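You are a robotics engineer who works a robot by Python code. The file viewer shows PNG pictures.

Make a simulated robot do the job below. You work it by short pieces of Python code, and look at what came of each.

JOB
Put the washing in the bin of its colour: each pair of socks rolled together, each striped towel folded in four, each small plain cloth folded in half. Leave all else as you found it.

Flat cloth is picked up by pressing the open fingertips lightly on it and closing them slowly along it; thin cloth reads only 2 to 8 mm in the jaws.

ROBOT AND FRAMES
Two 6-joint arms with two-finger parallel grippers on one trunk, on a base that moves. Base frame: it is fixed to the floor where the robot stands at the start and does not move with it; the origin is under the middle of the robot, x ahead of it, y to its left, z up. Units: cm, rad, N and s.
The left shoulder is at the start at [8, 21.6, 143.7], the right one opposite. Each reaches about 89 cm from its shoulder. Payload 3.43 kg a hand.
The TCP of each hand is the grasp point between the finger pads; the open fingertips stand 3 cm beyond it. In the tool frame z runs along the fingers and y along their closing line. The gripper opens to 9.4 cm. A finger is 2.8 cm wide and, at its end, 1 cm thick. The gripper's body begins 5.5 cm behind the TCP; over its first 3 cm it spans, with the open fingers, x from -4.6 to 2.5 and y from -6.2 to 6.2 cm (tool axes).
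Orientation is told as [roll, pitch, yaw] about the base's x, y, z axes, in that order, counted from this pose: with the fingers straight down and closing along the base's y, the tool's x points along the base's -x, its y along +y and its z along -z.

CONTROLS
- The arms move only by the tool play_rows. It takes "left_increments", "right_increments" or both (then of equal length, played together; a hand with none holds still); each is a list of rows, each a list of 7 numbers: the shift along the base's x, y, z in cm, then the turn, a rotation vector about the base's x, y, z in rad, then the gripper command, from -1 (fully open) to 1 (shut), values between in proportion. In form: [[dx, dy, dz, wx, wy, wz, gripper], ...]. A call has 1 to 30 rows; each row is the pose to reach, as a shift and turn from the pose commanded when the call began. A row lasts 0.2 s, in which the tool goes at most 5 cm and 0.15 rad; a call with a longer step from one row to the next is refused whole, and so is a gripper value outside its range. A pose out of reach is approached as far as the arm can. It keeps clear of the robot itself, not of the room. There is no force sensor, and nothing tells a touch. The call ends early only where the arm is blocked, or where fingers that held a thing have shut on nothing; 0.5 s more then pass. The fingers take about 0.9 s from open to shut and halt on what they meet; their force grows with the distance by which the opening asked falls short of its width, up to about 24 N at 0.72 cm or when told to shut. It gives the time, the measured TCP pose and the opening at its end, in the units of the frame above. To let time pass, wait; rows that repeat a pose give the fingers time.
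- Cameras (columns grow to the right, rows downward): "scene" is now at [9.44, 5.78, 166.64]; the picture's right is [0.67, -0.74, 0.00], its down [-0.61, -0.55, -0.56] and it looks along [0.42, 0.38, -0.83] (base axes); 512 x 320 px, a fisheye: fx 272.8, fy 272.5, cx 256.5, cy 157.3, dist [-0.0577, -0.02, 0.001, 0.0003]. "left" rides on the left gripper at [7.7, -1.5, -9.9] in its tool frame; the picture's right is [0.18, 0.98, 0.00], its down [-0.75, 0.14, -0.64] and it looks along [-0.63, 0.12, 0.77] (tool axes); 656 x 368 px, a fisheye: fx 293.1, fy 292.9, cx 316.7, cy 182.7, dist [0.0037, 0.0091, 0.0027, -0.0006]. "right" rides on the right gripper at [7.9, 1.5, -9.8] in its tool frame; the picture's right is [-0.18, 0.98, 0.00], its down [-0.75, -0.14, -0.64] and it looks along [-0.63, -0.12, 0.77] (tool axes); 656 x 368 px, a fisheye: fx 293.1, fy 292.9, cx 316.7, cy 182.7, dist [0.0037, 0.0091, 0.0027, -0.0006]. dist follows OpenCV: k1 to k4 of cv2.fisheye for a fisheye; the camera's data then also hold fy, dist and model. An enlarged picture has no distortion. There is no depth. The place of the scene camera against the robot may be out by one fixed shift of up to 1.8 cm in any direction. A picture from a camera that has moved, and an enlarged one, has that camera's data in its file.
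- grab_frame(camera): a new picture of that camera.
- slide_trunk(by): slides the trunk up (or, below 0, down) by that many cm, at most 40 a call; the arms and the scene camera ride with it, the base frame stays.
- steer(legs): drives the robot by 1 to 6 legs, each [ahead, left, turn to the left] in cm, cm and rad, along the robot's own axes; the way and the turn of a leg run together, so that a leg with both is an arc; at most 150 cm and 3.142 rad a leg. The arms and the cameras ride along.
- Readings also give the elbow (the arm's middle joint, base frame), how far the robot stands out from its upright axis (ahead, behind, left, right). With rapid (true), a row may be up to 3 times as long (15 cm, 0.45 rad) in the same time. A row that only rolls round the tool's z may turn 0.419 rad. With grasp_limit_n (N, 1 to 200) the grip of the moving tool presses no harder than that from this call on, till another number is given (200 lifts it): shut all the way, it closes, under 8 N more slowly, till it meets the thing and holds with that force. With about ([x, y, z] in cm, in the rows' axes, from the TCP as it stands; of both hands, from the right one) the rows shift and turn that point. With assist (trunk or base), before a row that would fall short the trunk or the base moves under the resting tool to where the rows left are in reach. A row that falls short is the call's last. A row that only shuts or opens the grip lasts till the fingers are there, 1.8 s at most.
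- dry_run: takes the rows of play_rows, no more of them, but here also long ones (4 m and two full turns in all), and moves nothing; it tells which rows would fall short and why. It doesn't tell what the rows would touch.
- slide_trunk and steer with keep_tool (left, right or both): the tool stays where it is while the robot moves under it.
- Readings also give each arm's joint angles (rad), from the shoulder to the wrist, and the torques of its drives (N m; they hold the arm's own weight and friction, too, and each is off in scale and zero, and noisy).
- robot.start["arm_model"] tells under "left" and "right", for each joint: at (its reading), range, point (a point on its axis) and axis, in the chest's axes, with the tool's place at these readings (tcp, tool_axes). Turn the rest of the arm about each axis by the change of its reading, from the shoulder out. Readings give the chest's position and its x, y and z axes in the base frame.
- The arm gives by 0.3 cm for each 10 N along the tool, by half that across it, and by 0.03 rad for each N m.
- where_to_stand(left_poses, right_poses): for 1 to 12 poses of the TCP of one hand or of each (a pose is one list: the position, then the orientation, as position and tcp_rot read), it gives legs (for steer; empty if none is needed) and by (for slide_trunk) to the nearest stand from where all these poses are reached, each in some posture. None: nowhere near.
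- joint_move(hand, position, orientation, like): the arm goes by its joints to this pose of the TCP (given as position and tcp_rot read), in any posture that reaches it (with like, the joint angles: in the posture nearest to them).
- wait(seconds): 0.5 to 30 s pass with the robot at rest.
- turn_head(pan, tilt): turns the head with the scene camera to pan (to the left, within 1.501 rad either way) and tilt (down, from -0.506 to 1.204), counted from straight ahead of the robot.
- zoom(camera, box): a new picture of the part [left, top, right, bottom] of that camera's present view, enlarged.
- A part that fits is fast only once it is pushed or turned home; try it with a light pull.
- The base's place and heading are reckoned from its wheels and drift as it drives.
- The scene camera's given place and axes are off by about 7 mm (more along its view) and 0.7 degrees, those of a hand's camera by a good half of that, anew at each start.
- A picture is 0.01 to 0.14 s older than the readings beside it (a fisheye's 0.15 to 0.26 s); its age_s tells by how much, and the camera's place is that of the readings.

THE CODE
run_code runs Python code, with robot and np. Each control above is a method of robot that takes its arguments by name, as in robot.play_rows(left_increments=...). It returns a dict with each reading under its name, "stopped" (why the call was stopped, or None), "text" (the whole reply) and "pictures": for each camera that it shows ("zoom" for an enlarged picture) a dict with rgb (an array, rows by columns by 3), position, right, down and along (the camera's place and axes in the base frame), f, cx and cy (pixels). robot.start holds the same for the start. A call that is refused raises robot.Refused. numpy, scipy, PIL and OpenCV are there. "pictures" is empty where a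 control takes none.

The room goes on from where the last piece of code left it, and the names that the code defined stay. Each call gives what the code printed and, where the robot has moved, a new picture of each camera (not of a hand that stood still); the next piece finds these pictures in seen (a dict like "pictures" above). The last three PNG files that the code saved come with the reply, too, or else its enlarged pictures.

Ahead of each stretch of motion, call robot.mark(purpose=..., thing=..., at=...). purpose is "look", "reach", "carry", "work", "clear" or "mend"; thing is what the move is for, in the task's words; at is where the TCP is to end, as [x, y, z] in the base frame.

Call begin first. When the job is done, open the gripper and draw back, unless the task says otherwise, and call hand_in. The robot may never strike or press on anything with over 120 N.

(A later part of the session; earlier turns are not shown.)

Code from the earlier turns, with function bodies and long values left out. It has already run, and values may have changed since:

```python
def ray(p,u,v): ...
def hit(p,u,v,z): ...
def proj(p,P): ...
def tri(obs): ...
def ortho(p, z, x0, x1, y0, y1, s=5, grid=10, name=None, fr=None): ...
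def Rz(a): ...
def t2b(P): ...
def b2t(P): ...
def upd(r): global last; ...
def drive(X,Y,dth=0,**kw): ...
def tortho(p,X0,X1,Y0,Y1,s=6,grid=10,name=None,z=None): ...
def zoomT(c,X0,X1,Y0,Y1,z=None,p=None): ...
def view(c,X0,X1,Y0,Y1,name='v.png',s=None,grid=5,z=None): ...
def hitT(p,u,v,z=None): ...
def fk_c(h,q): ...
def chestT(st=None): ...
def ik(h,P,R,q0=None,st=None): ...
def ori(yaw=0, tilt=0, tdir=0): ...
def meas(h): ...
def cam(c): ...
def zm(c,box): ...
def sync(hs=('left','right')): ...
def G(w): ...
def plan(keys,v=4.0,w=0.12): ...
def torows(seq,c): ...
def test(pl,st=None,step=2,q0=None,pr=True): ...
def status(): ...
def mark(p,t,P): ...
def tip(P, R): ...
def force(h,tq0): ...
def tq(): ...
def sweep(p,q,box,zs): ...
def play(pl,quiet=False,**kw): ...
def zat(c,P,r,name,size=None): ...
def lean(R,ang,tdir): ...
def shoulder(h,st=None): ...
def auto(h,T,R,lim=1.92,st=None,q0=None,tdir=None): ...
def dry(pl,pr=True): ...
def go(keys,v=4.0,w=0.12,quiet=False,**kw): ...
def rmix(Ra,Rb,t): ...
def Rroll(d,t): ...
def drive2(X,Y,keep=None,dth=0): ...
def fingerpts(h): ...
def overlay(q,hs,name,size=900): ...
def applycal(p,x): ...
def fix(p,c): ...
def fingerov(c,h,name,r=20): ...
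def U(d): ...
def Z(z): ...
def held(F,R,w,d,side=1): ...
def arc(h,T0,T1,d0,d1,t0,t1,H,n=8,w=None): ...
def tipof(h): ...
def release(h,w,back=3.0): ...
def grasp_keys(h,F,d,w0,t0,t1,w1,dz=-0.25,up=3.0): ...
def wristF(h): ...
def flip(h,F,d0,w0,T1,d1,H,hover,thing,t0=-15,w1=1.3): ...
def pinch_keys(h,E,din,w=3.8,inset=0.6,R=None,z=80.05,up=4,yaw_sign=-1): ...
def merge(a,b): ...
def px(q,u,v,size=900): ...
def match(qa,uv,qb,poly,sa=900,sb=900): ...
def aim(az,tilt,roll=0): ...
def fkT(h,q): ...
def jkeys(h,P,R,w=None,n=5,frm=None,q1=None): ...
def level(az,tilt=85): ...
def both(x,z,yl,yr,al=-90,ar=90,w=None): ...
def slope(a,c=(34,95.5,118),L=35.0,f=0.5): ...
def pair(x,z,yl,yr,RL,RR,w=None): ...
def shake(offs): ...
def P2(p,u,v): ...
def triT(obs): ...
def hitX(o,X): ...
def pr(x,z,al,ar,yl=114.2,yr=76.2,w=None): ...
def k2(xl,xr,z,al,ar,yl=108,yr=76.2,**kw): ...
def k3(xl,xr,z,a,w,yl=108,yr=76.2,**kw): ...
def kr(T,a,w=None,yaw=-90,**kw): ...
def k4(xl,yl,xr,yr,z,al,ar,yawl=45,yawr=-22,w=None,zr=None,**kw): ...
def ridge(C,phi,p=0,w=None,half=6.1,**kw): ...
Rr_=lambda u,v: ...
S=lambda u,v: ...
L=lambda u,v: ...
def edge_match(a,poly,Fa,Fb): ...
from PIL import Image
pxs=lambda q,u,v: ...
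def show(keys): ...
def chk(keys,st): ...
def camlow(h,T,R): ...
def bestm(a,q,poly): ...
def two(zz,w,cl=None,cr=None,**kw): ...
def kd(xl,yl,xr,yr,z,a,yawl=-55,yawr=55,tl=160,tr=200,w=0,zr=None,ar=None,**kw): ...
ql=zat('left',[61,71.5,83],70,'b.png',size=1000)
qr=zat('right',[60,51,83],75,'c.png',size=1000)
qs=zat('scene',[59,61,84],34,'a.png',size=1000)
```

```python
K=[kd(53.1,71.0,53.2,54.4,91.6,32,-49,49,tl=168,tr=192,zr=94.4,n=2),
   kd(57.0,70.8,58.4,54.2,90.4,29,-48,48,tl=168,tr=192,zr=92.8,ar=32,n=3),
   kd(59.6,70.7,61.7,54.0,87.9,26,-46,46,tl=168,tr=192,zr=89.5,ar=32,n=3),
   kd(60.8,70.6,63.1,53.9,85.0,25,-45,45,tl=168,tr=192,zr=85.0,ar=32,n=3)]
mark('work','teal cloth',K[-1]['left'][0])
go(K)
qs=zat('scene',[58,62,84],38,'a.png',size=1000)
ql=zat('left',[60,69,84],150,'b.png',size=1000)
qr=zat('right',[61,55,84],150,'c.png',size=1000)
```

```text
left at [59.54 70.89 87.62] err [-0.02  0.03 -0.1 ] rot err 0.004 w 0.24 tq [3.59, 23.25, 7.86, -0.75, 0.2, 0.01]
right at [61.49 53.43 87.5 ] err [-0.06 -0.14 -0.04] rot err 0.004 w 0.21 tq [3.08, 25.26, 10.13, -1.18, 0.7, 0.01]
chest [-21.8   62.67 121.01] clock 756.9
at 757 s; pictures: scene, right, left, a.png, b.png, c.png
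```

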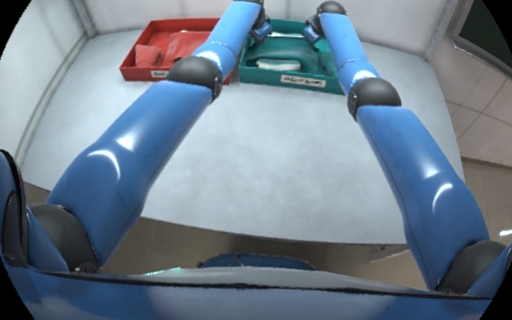

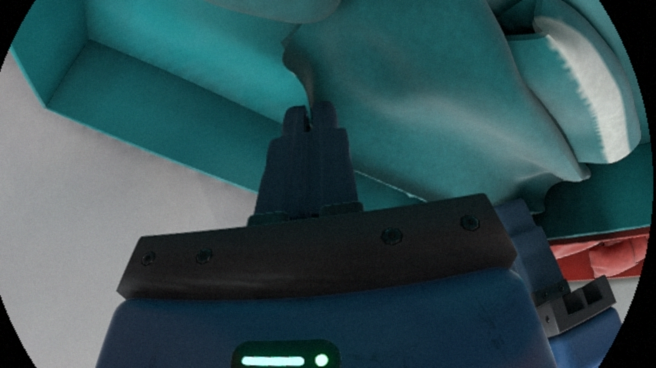

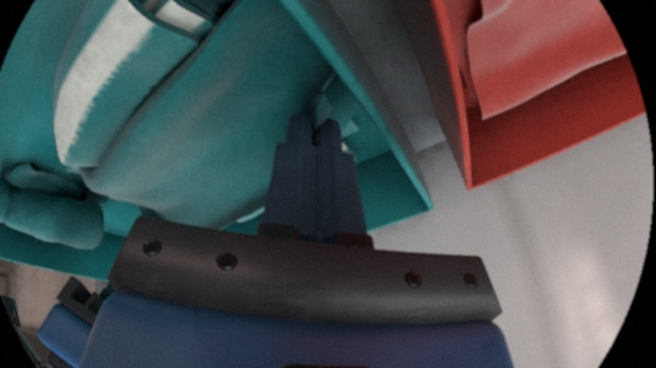

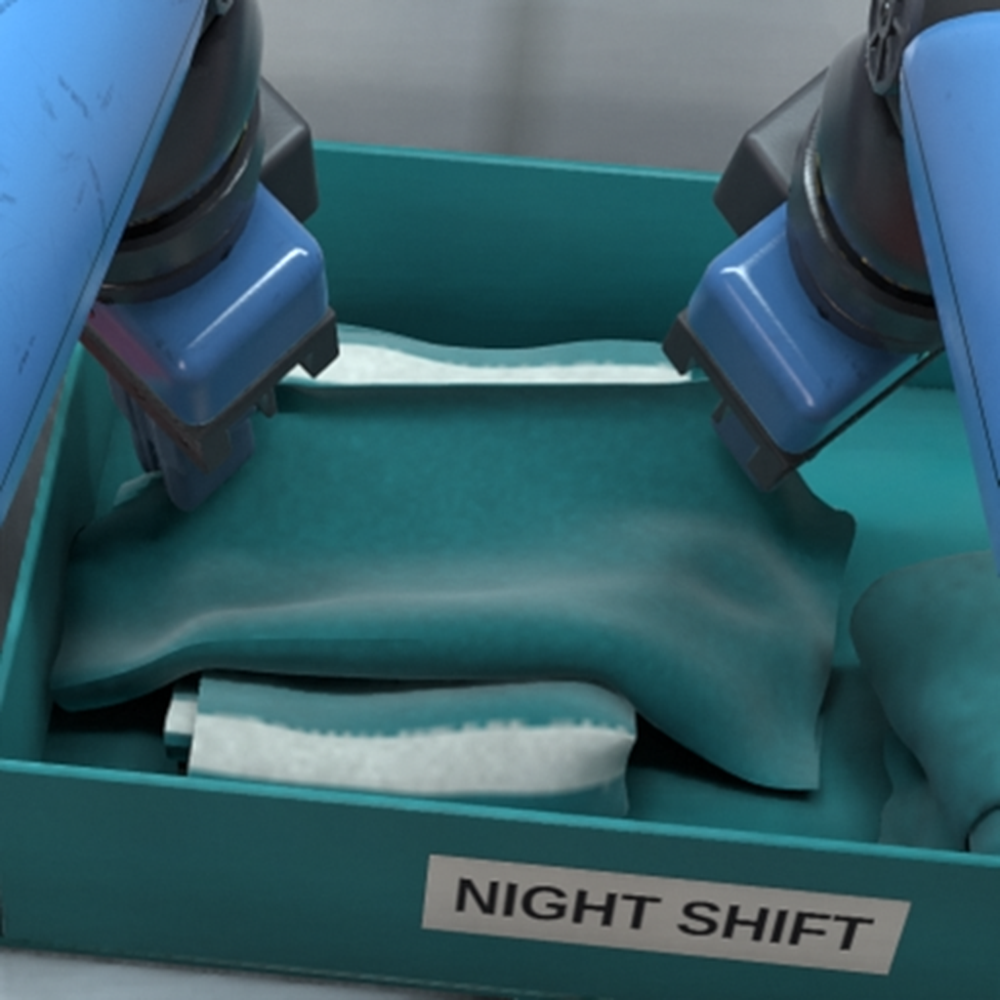

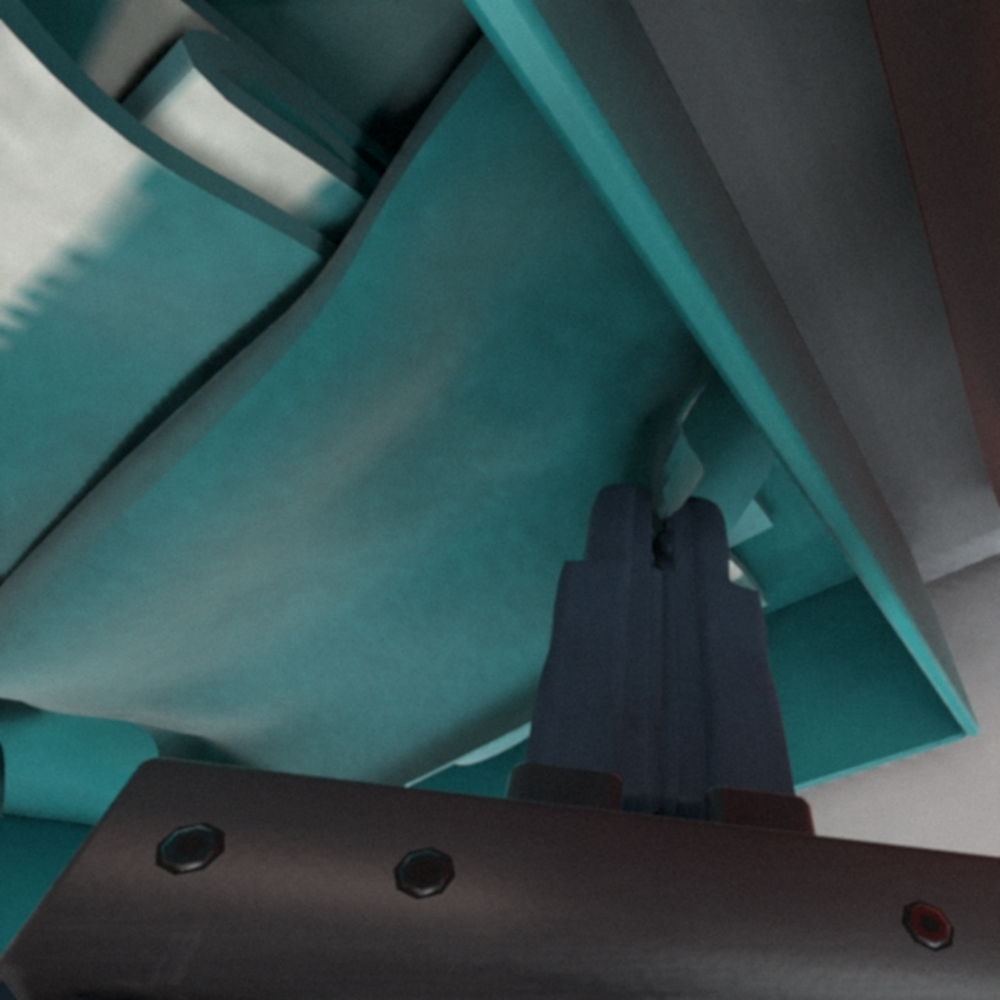

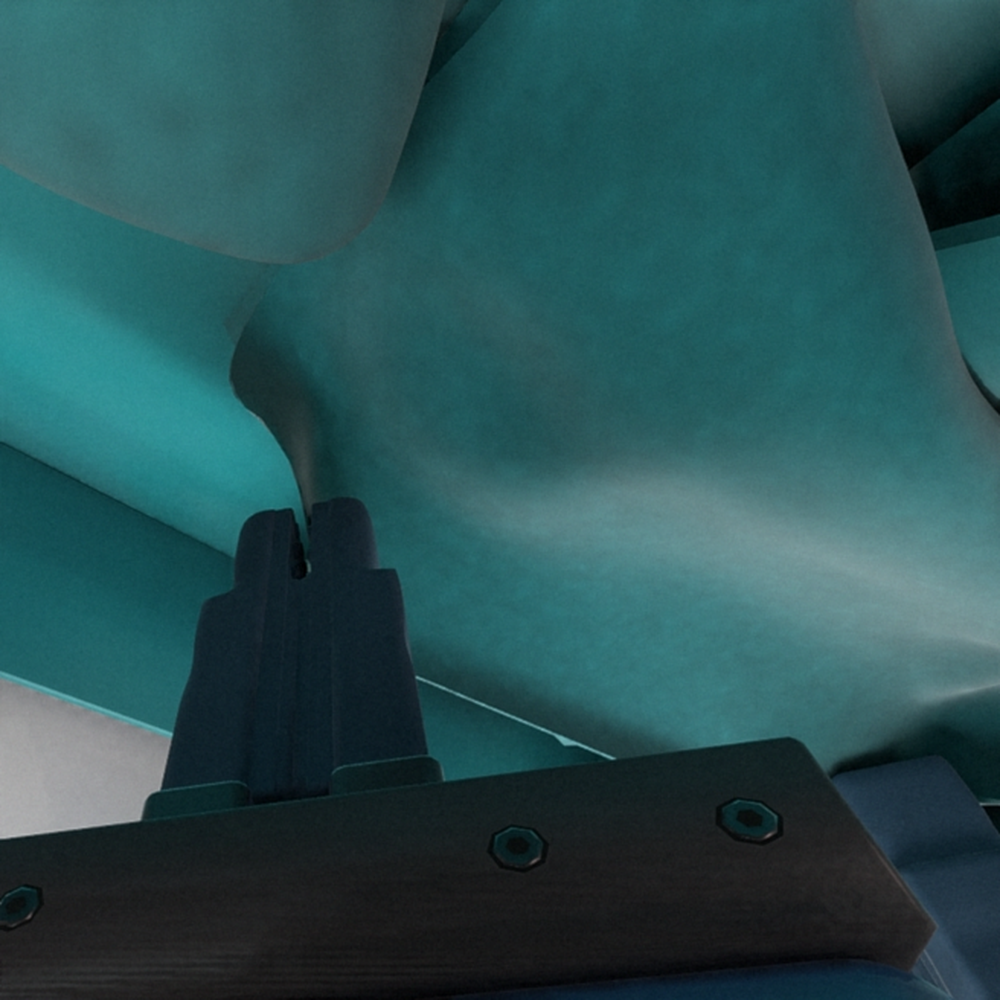

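```python
for z_ in (84.5,85.3):
    print(z_,[hitT(*pxs(qs,*uv),z=z_)[:2] for uv in [(290,384),(500,384),(690,383)]],[hitT(*pxs(qr,*uv),z=z_)[:2] for uv in [(420,679),(560,738)]])
print('fold',[hitT(*pxs(qs,*uv),z=83.0)[:2] for uv in [(60,705),(200,668),(400,678),(600,678)]],hitT(*pxs(qs,818,790),z=81))
K=[kd(60.9,70.4,63.2,54.1,84.8,25,-45,45,tl=168,tr=192,zr=84.6,ar=32,n=1),
   kd(61.1,70.3,63.4,53.8,84.9,25,-45,45,tl=168,tr=192,zr=84.7,ar=32,w=2.6,n=3),{'n':1},
   kd(61.0,70.3,63.2,53.6,88.8,27,-45,45,tl=168,tr=192,zr=88.8,ar=33,w=2.8,n=3),
   kd(54,73,55,50,95,36,-45,45,tl=168,tr=192,w=4.4),
   kd(42,80,42,42,98,44,-45,45,tl=172,tr=188,w=6),
   kd(36,84,36,38,99,50,-45,45,tl=175,tr=185,w=7)]
mark('clear','teal cloth',K[-1]['left'][0])
go(K)
qs=zat('scene',[59,61,83],38,'a.png',size=1000)
view('scene',42,76,34,80,'b.png',z=83)
qr=zat('right',[60,60,83],70,'c.png',size=1000)
```

```text
84.5 [array([64.84, 68.  ]), array([65.46, 61.55]), array([66.06, 55.72])] [array([66.59, 59.09]), array([66.32, 64.26])]
85.3 [array([63.79, 67.94]), array([64.4 , 61.58]), array([64.99, 55.83])] [array([65.03, 58.02]), array([64.79, 62.67])]
fold [array([52.17, 73.7 ]), array([54.08, 69.75]), array([54.24, 63.82]), array([54.81, 57.94])] [53.02 51.14 81.  ]
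left at [ 33.54  84.31 100.83] err [-0.17  0.11 -0.1 ] rot err 0.004 w 6.97 tq [0.28, 11.35, 5.32, 0.08, 0.87, -0.03]
right at [ 33.56  37.61 100.9 ] err [-0.15 -0.19 -0.03] rot err 0.004 w 7.01 tq [0.51, 12.8, 6.55, 0.08, 1.06, -0.03]
chest [-21.82  62.68 121.01] clock 761.5
at 762 s; pictures: scene, right, left, a.png, b.png, c.png
```

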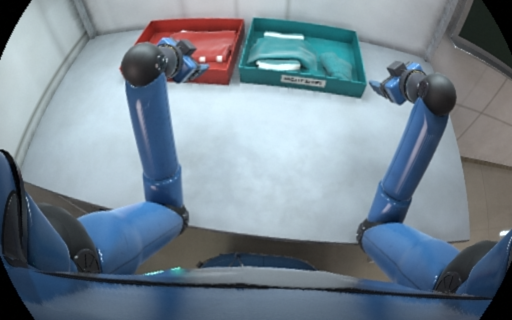

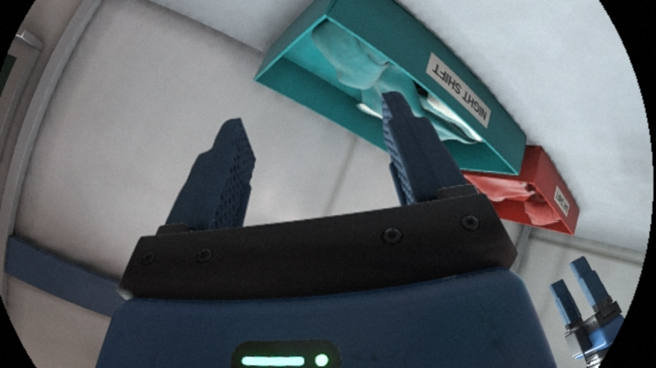

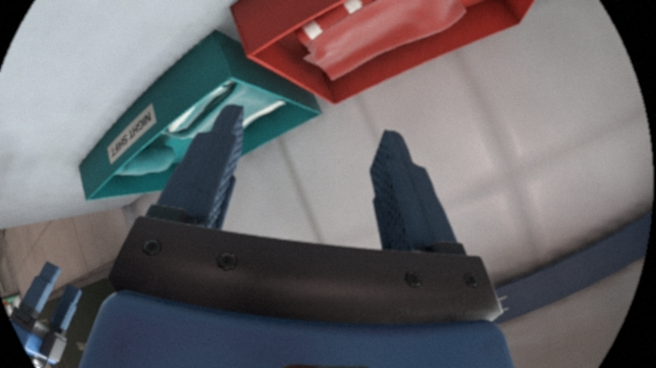

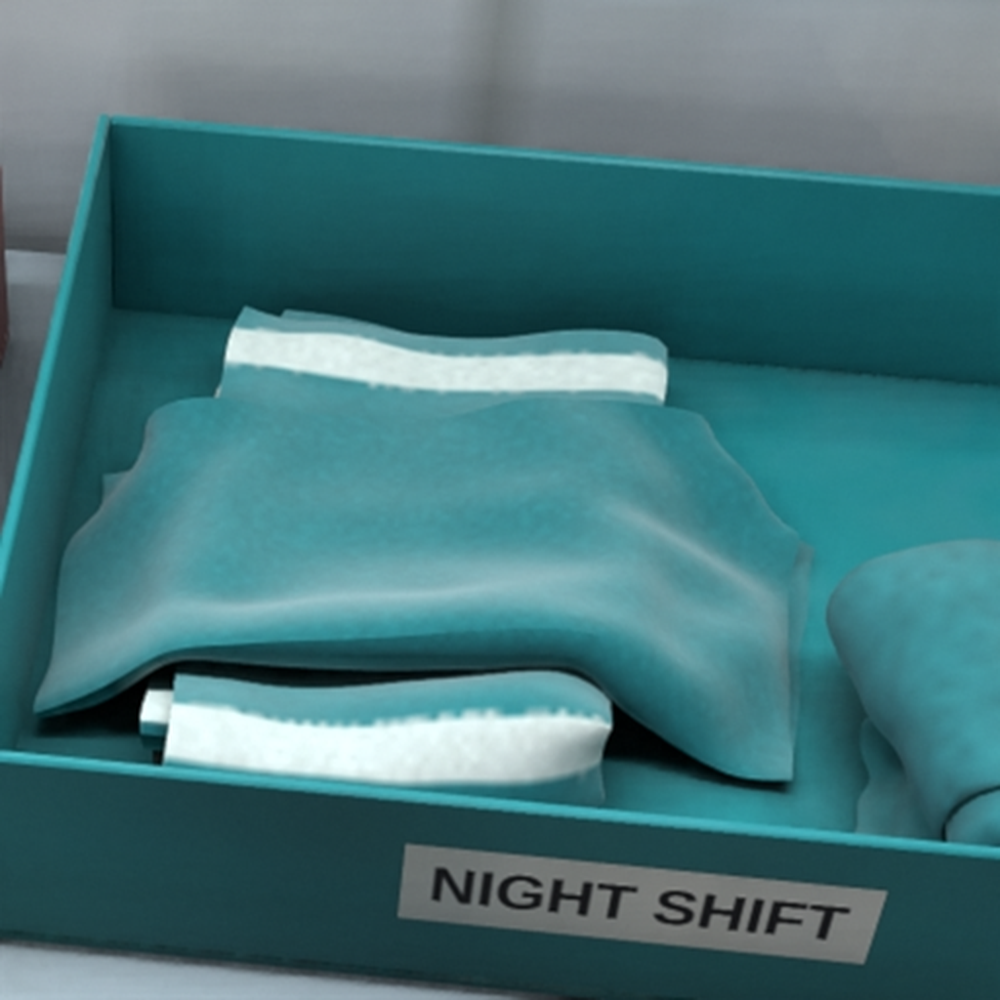

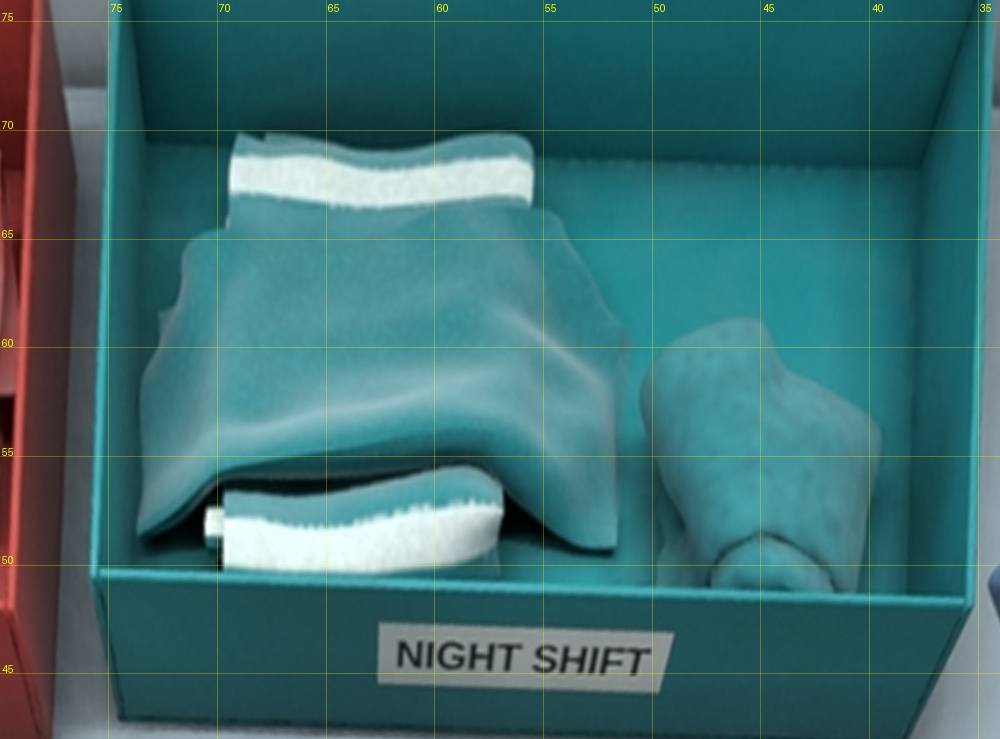

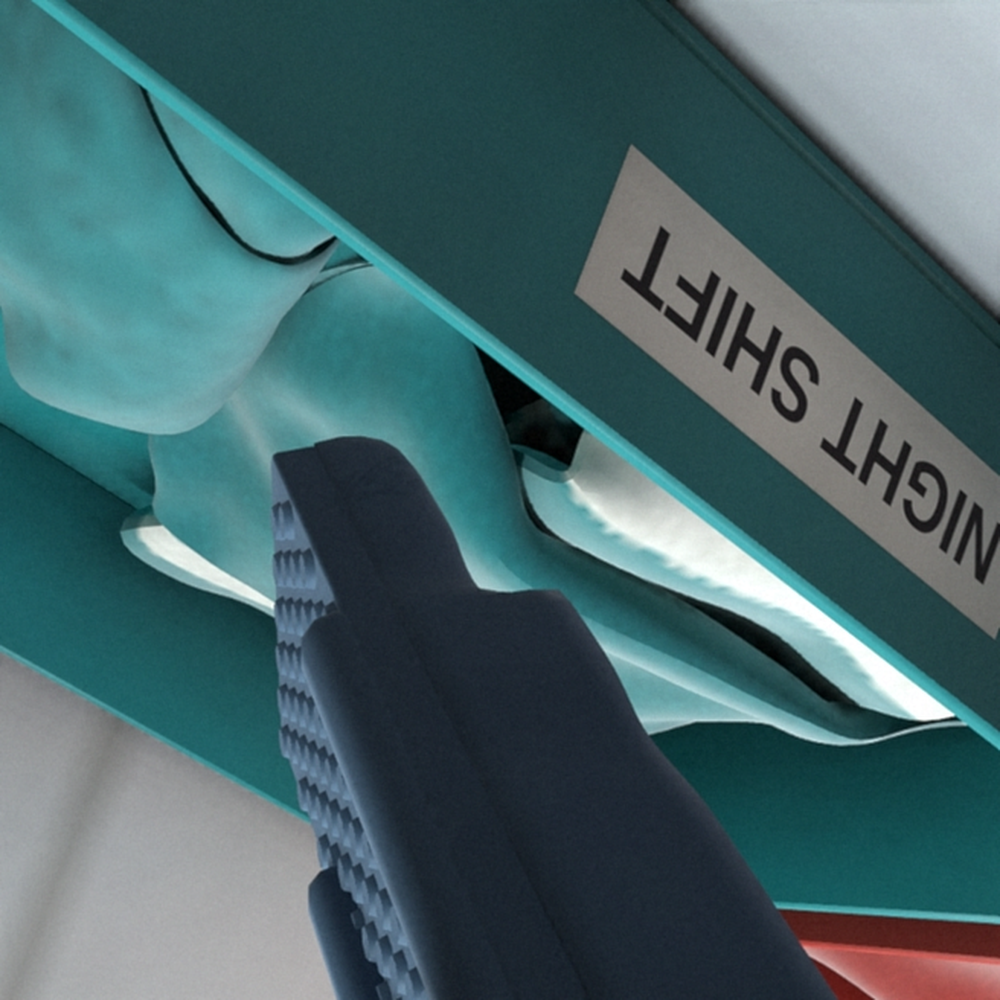

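```python
qs_low=qs
qa0=zat('scene',[63,52.5,81.5],16,'a.png',size=1000)
qb0=zat('scene',[63,71,82],16,'b.png',size=1000)
qr_low=qr
mark('clear','teal cloth',tipof('left')+np.array([0,0,28.]))
upd(robot.slide_trunk(by=28)); upd(robot.wait(seconds=0.5)); sync(); status()
qs=zat('scene',[59,61,82],30,'c.png',size=1000)
```

```text
left at [ 33.48  84.27 128.84] err [0. 0. 0.] rot err 0.000 w 6.97 tq [0.45, 12.02, 5.07, 0.11, 0.88, -0.04]
right at [ 33.53  37.53 128.94] err [0. 0. 0.] rot err 0.000 w 7.01 tq [0.02, 12.65, 6.48, 0.03, 1.15, -0.05]
chest [-21.86  62.68 148.96] clock 766.0
at 766 s; pictures: scene, right, left, a.png, b.png, c.png
```

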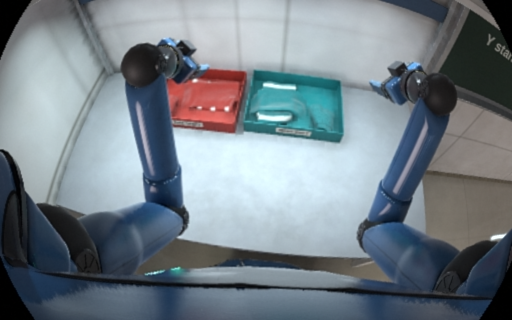

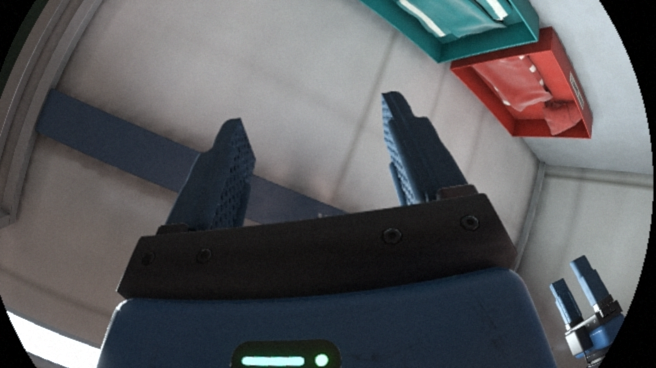

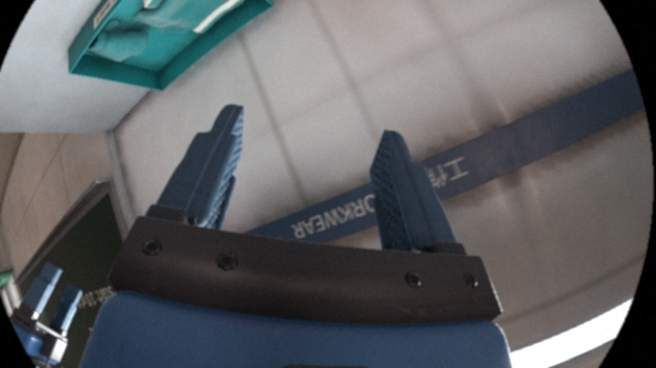

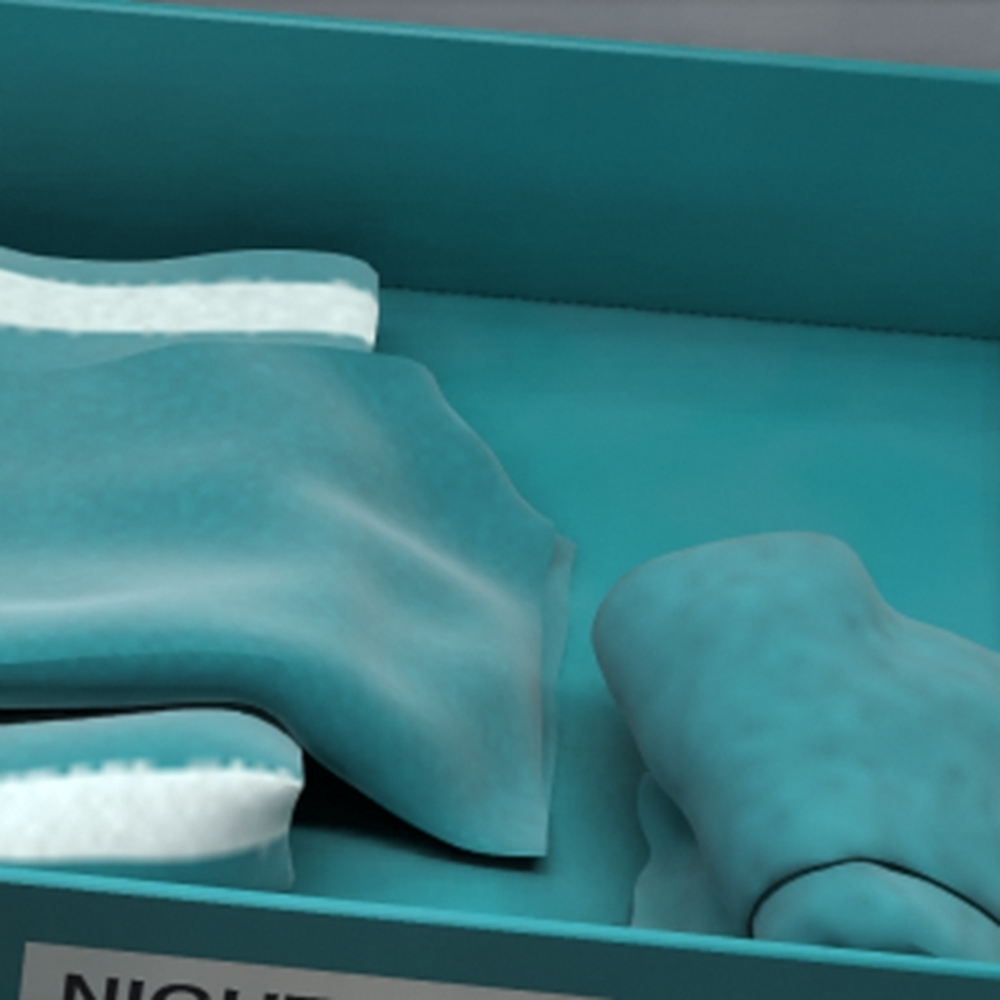

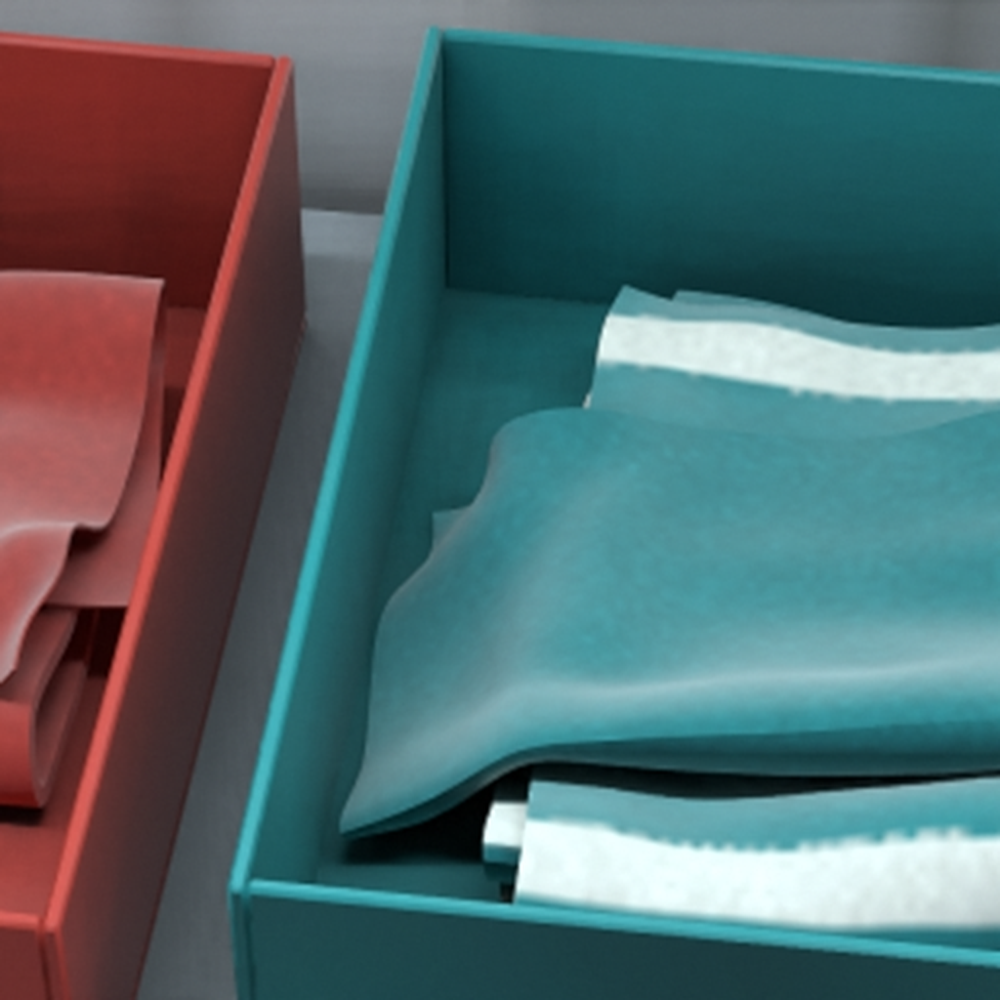

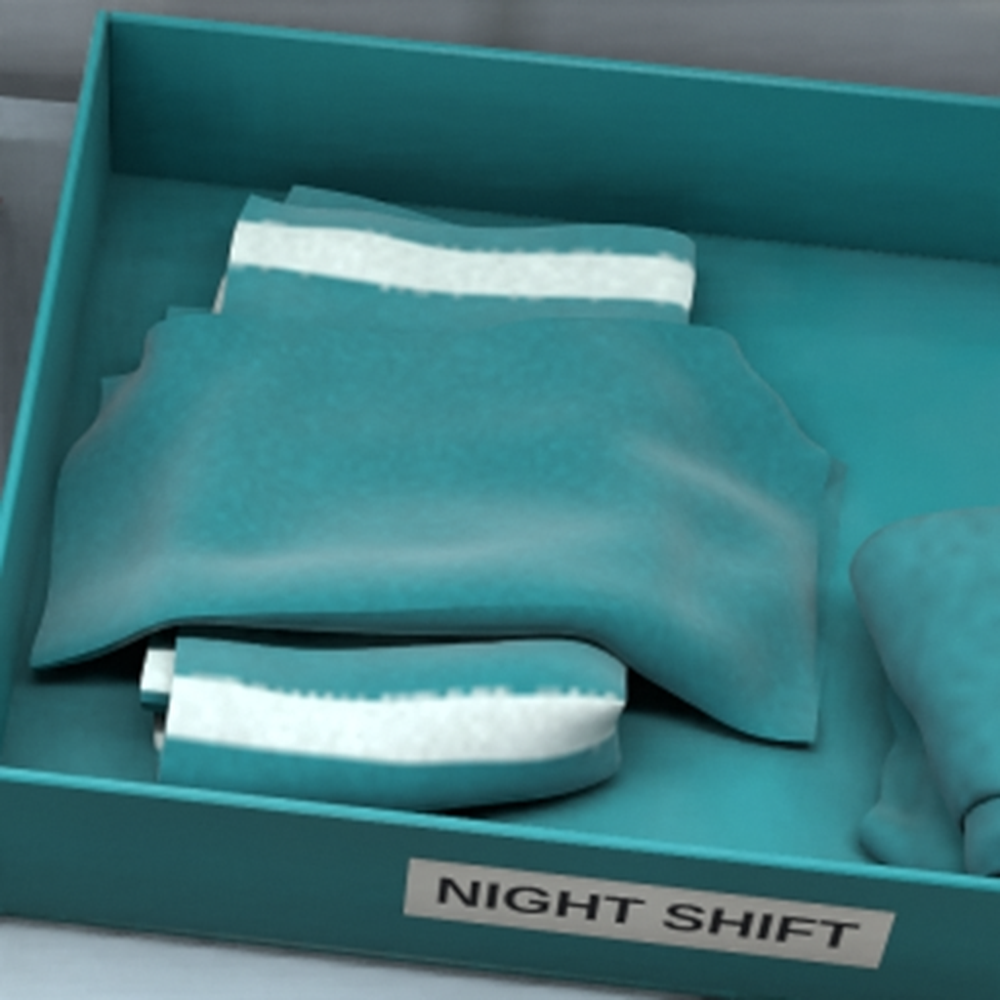

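```python
for nm,q0_,a,b in [('R bend',qa0,(422,365),(735,338)),('R mid',qa0,(490,450),(783,398)),('R end',qa0,(553,527),(830,453)),('LR',qa0,(576,545),(847,466)),('R fold',qa0,(546,855),(813,743)),
                ('L bend',qb0,(505,425),(152,330)),('L mid',qb0,(470,508),(130,378)),('L end',qb0,(385,605),(62,470)),('LL',qb0,(433,512),(103,378)),('L fold',qb0,(340,832),(31,667))]:
    print(nm,triT([pxs(q0_,*a),pxs(qs,*b)]))
qa=zat('left',[63,53,82],30,'a.png',size=1000)
qb=zat('right',[63,70,82],30,'b.png',size=1000)
qc=zat('left',[63,69,82],30,'c.png',size=1000)
```

```text
R bend (array([65.2, 54.3, 83.6]), array([0.18, 0.18]))
R mid (array([64.3, 52.6, 82.3]), array([0.09, 0.09]))
R end (array([63.4, 50.9, 81. ]), array([0.05, 0.05]))
LR (array([63.2, 50.4, 80.7]), array([0.03, 0.03]))
R fold (array([52.4, 51.3, 81.5]), array([0.02, 0.02]))
L bend (array([63.7, 71.3, 83.8]), array([0.07, 0.07]))
L mid (array([63.9, 72.1, 81.3]), array([0.01, 0.01]))
L end (array([59.7, 73.7, 81.9]), array([0.02, 0.02]))
LL (array([64.1, 73. , 81. ]), array([0.04, 0.04]))
L fold (array([52.6, 73.8, 81.9]), array([0.02, 0.02]))
at 766 s; pictures: a.png, b.png, c.png
```

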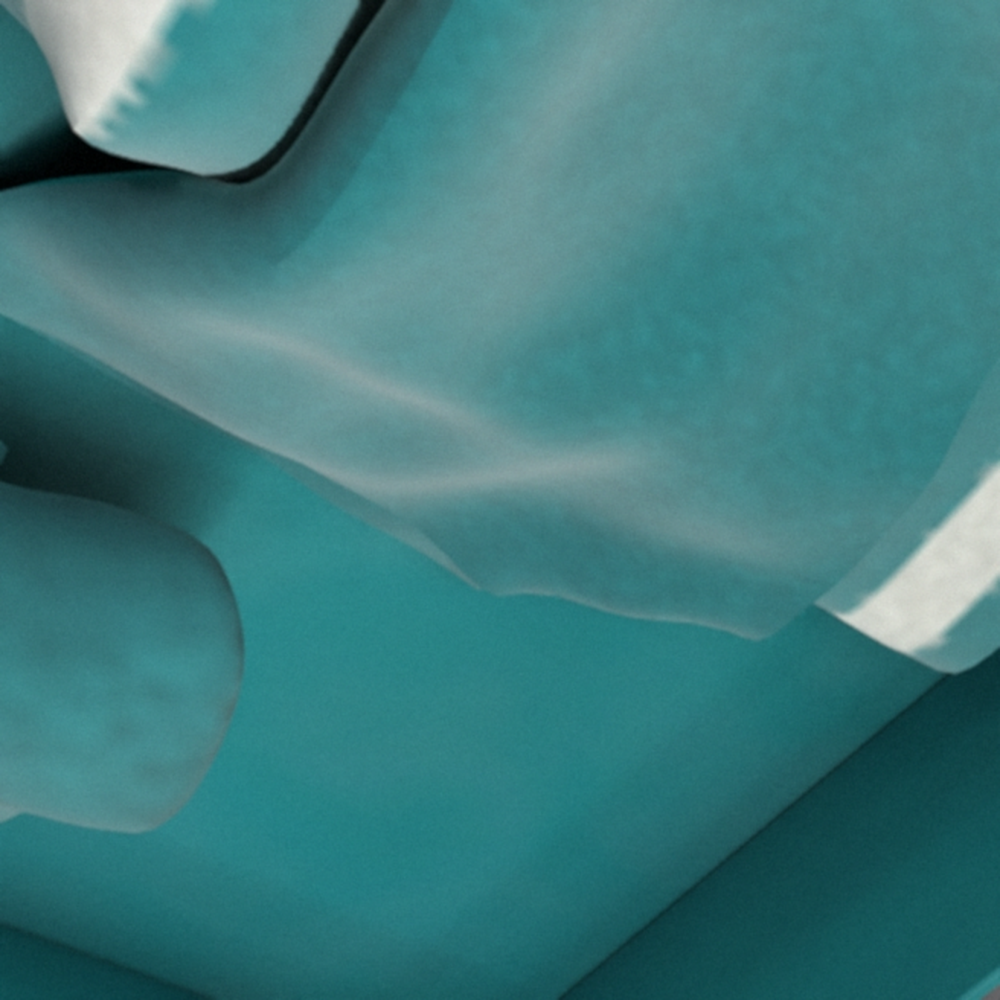

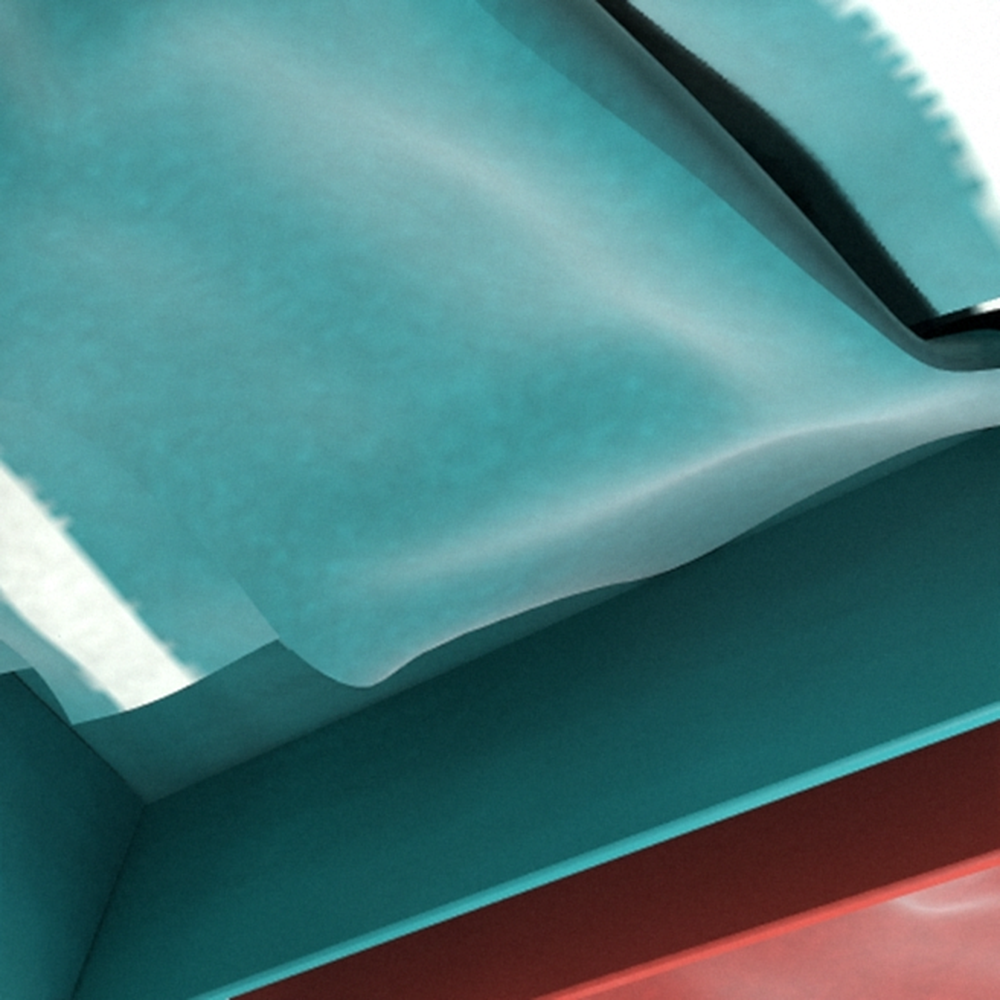

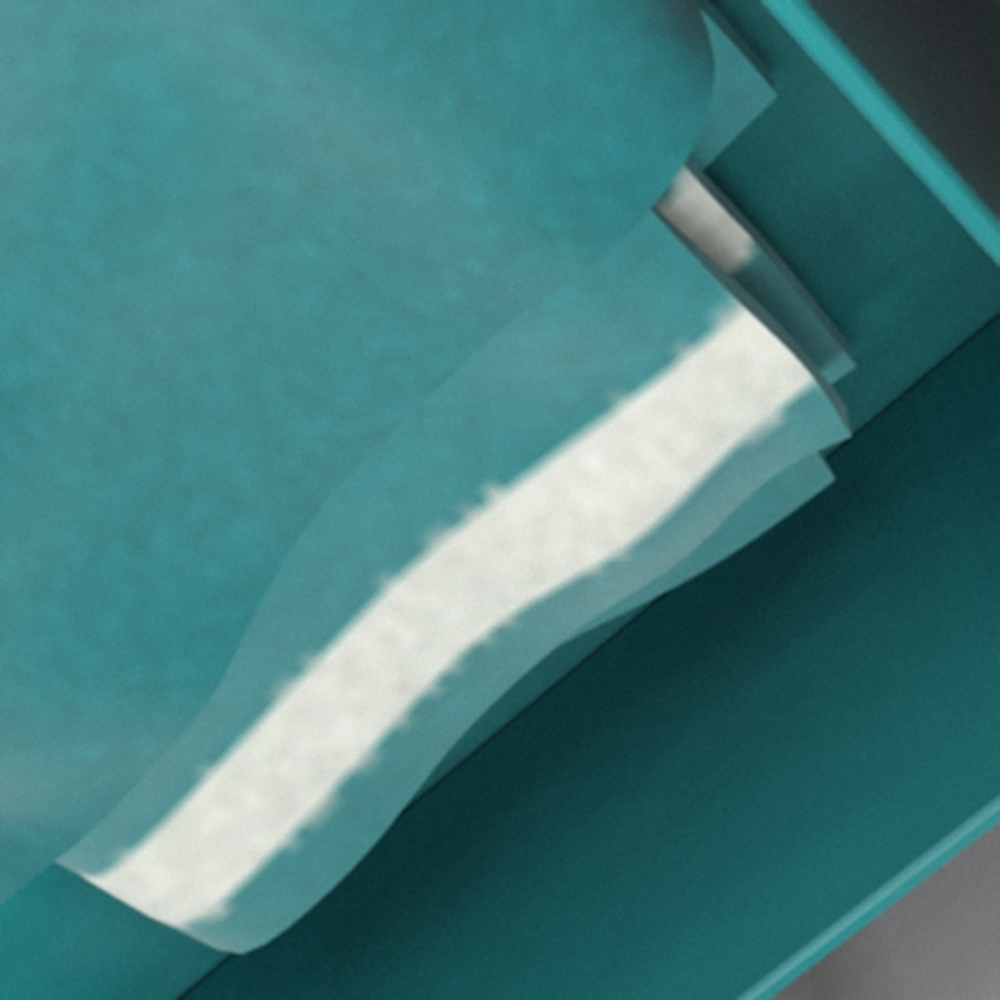

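```python
qs2=zat('scene',[60,92,82],32,'a.png',size=1000)
qr2=zat('right',[60,97,83],45,'b.png',size=1000)
p=cam('scene'); Image.fromarray(p['rgb']).resize((1280,800),Image.LANCZOS).save('c.png')
```

```text
at 766 s; pictures: a.png, b.png, c.png
```

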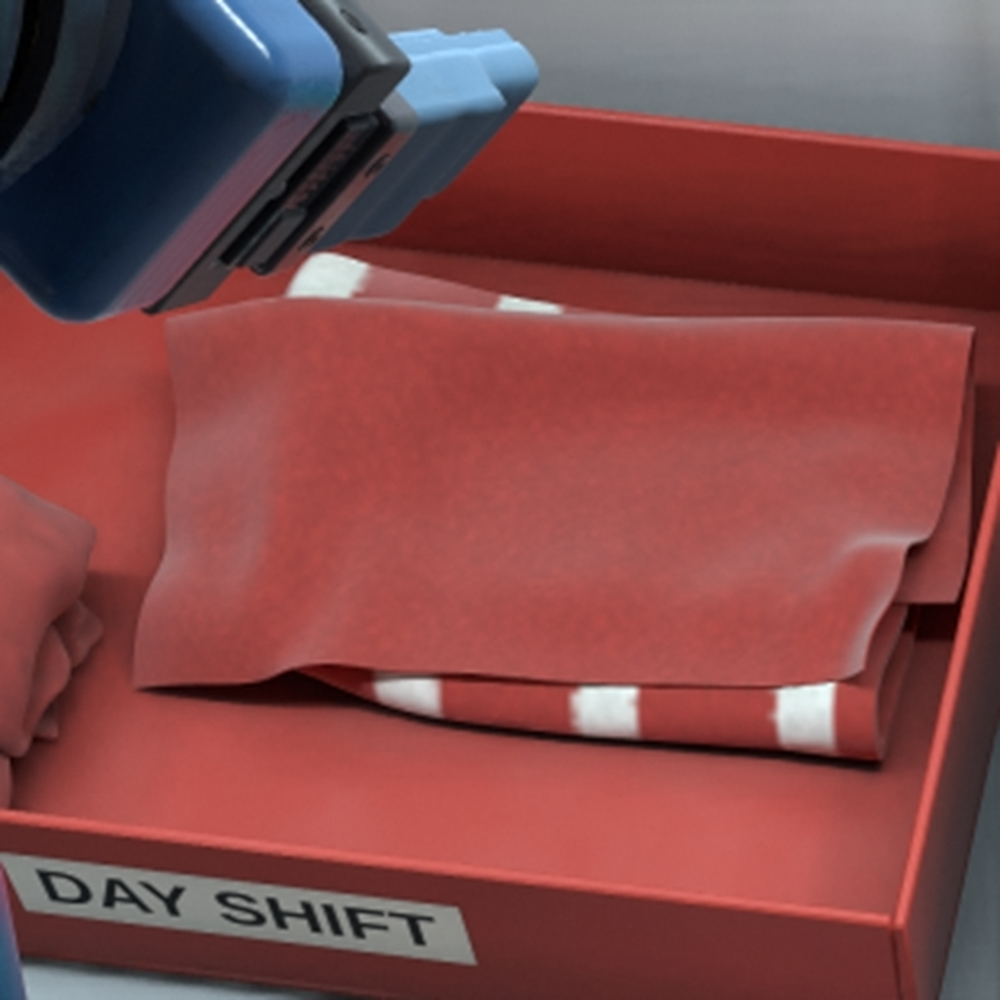

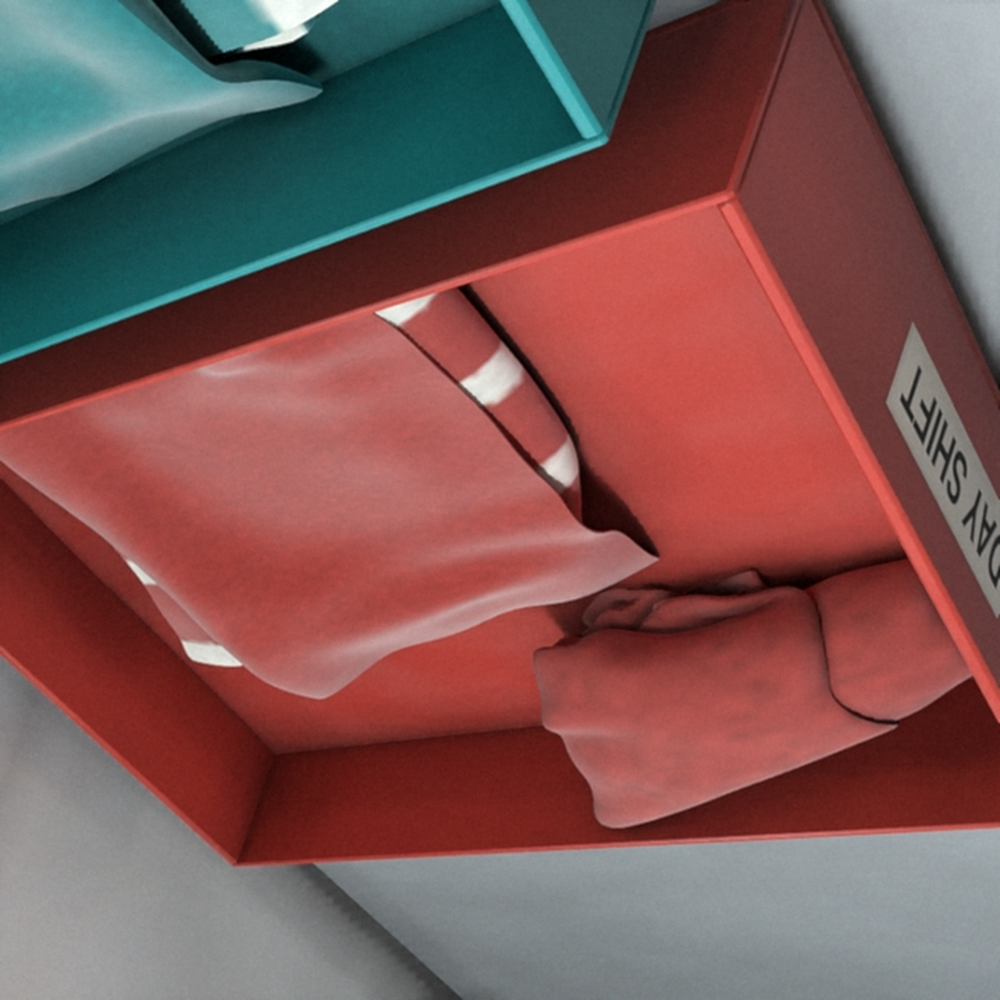

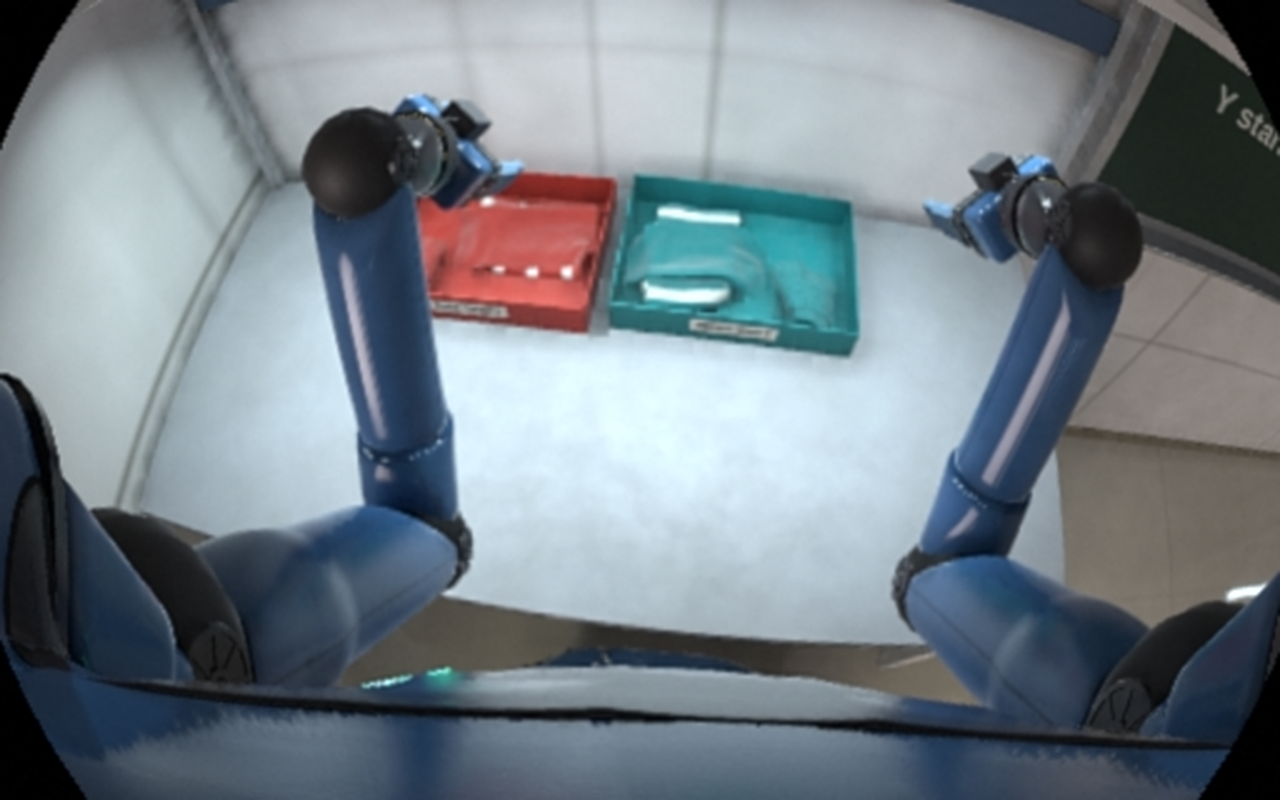

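Request:
hand_in()

```text
Handed in.
```

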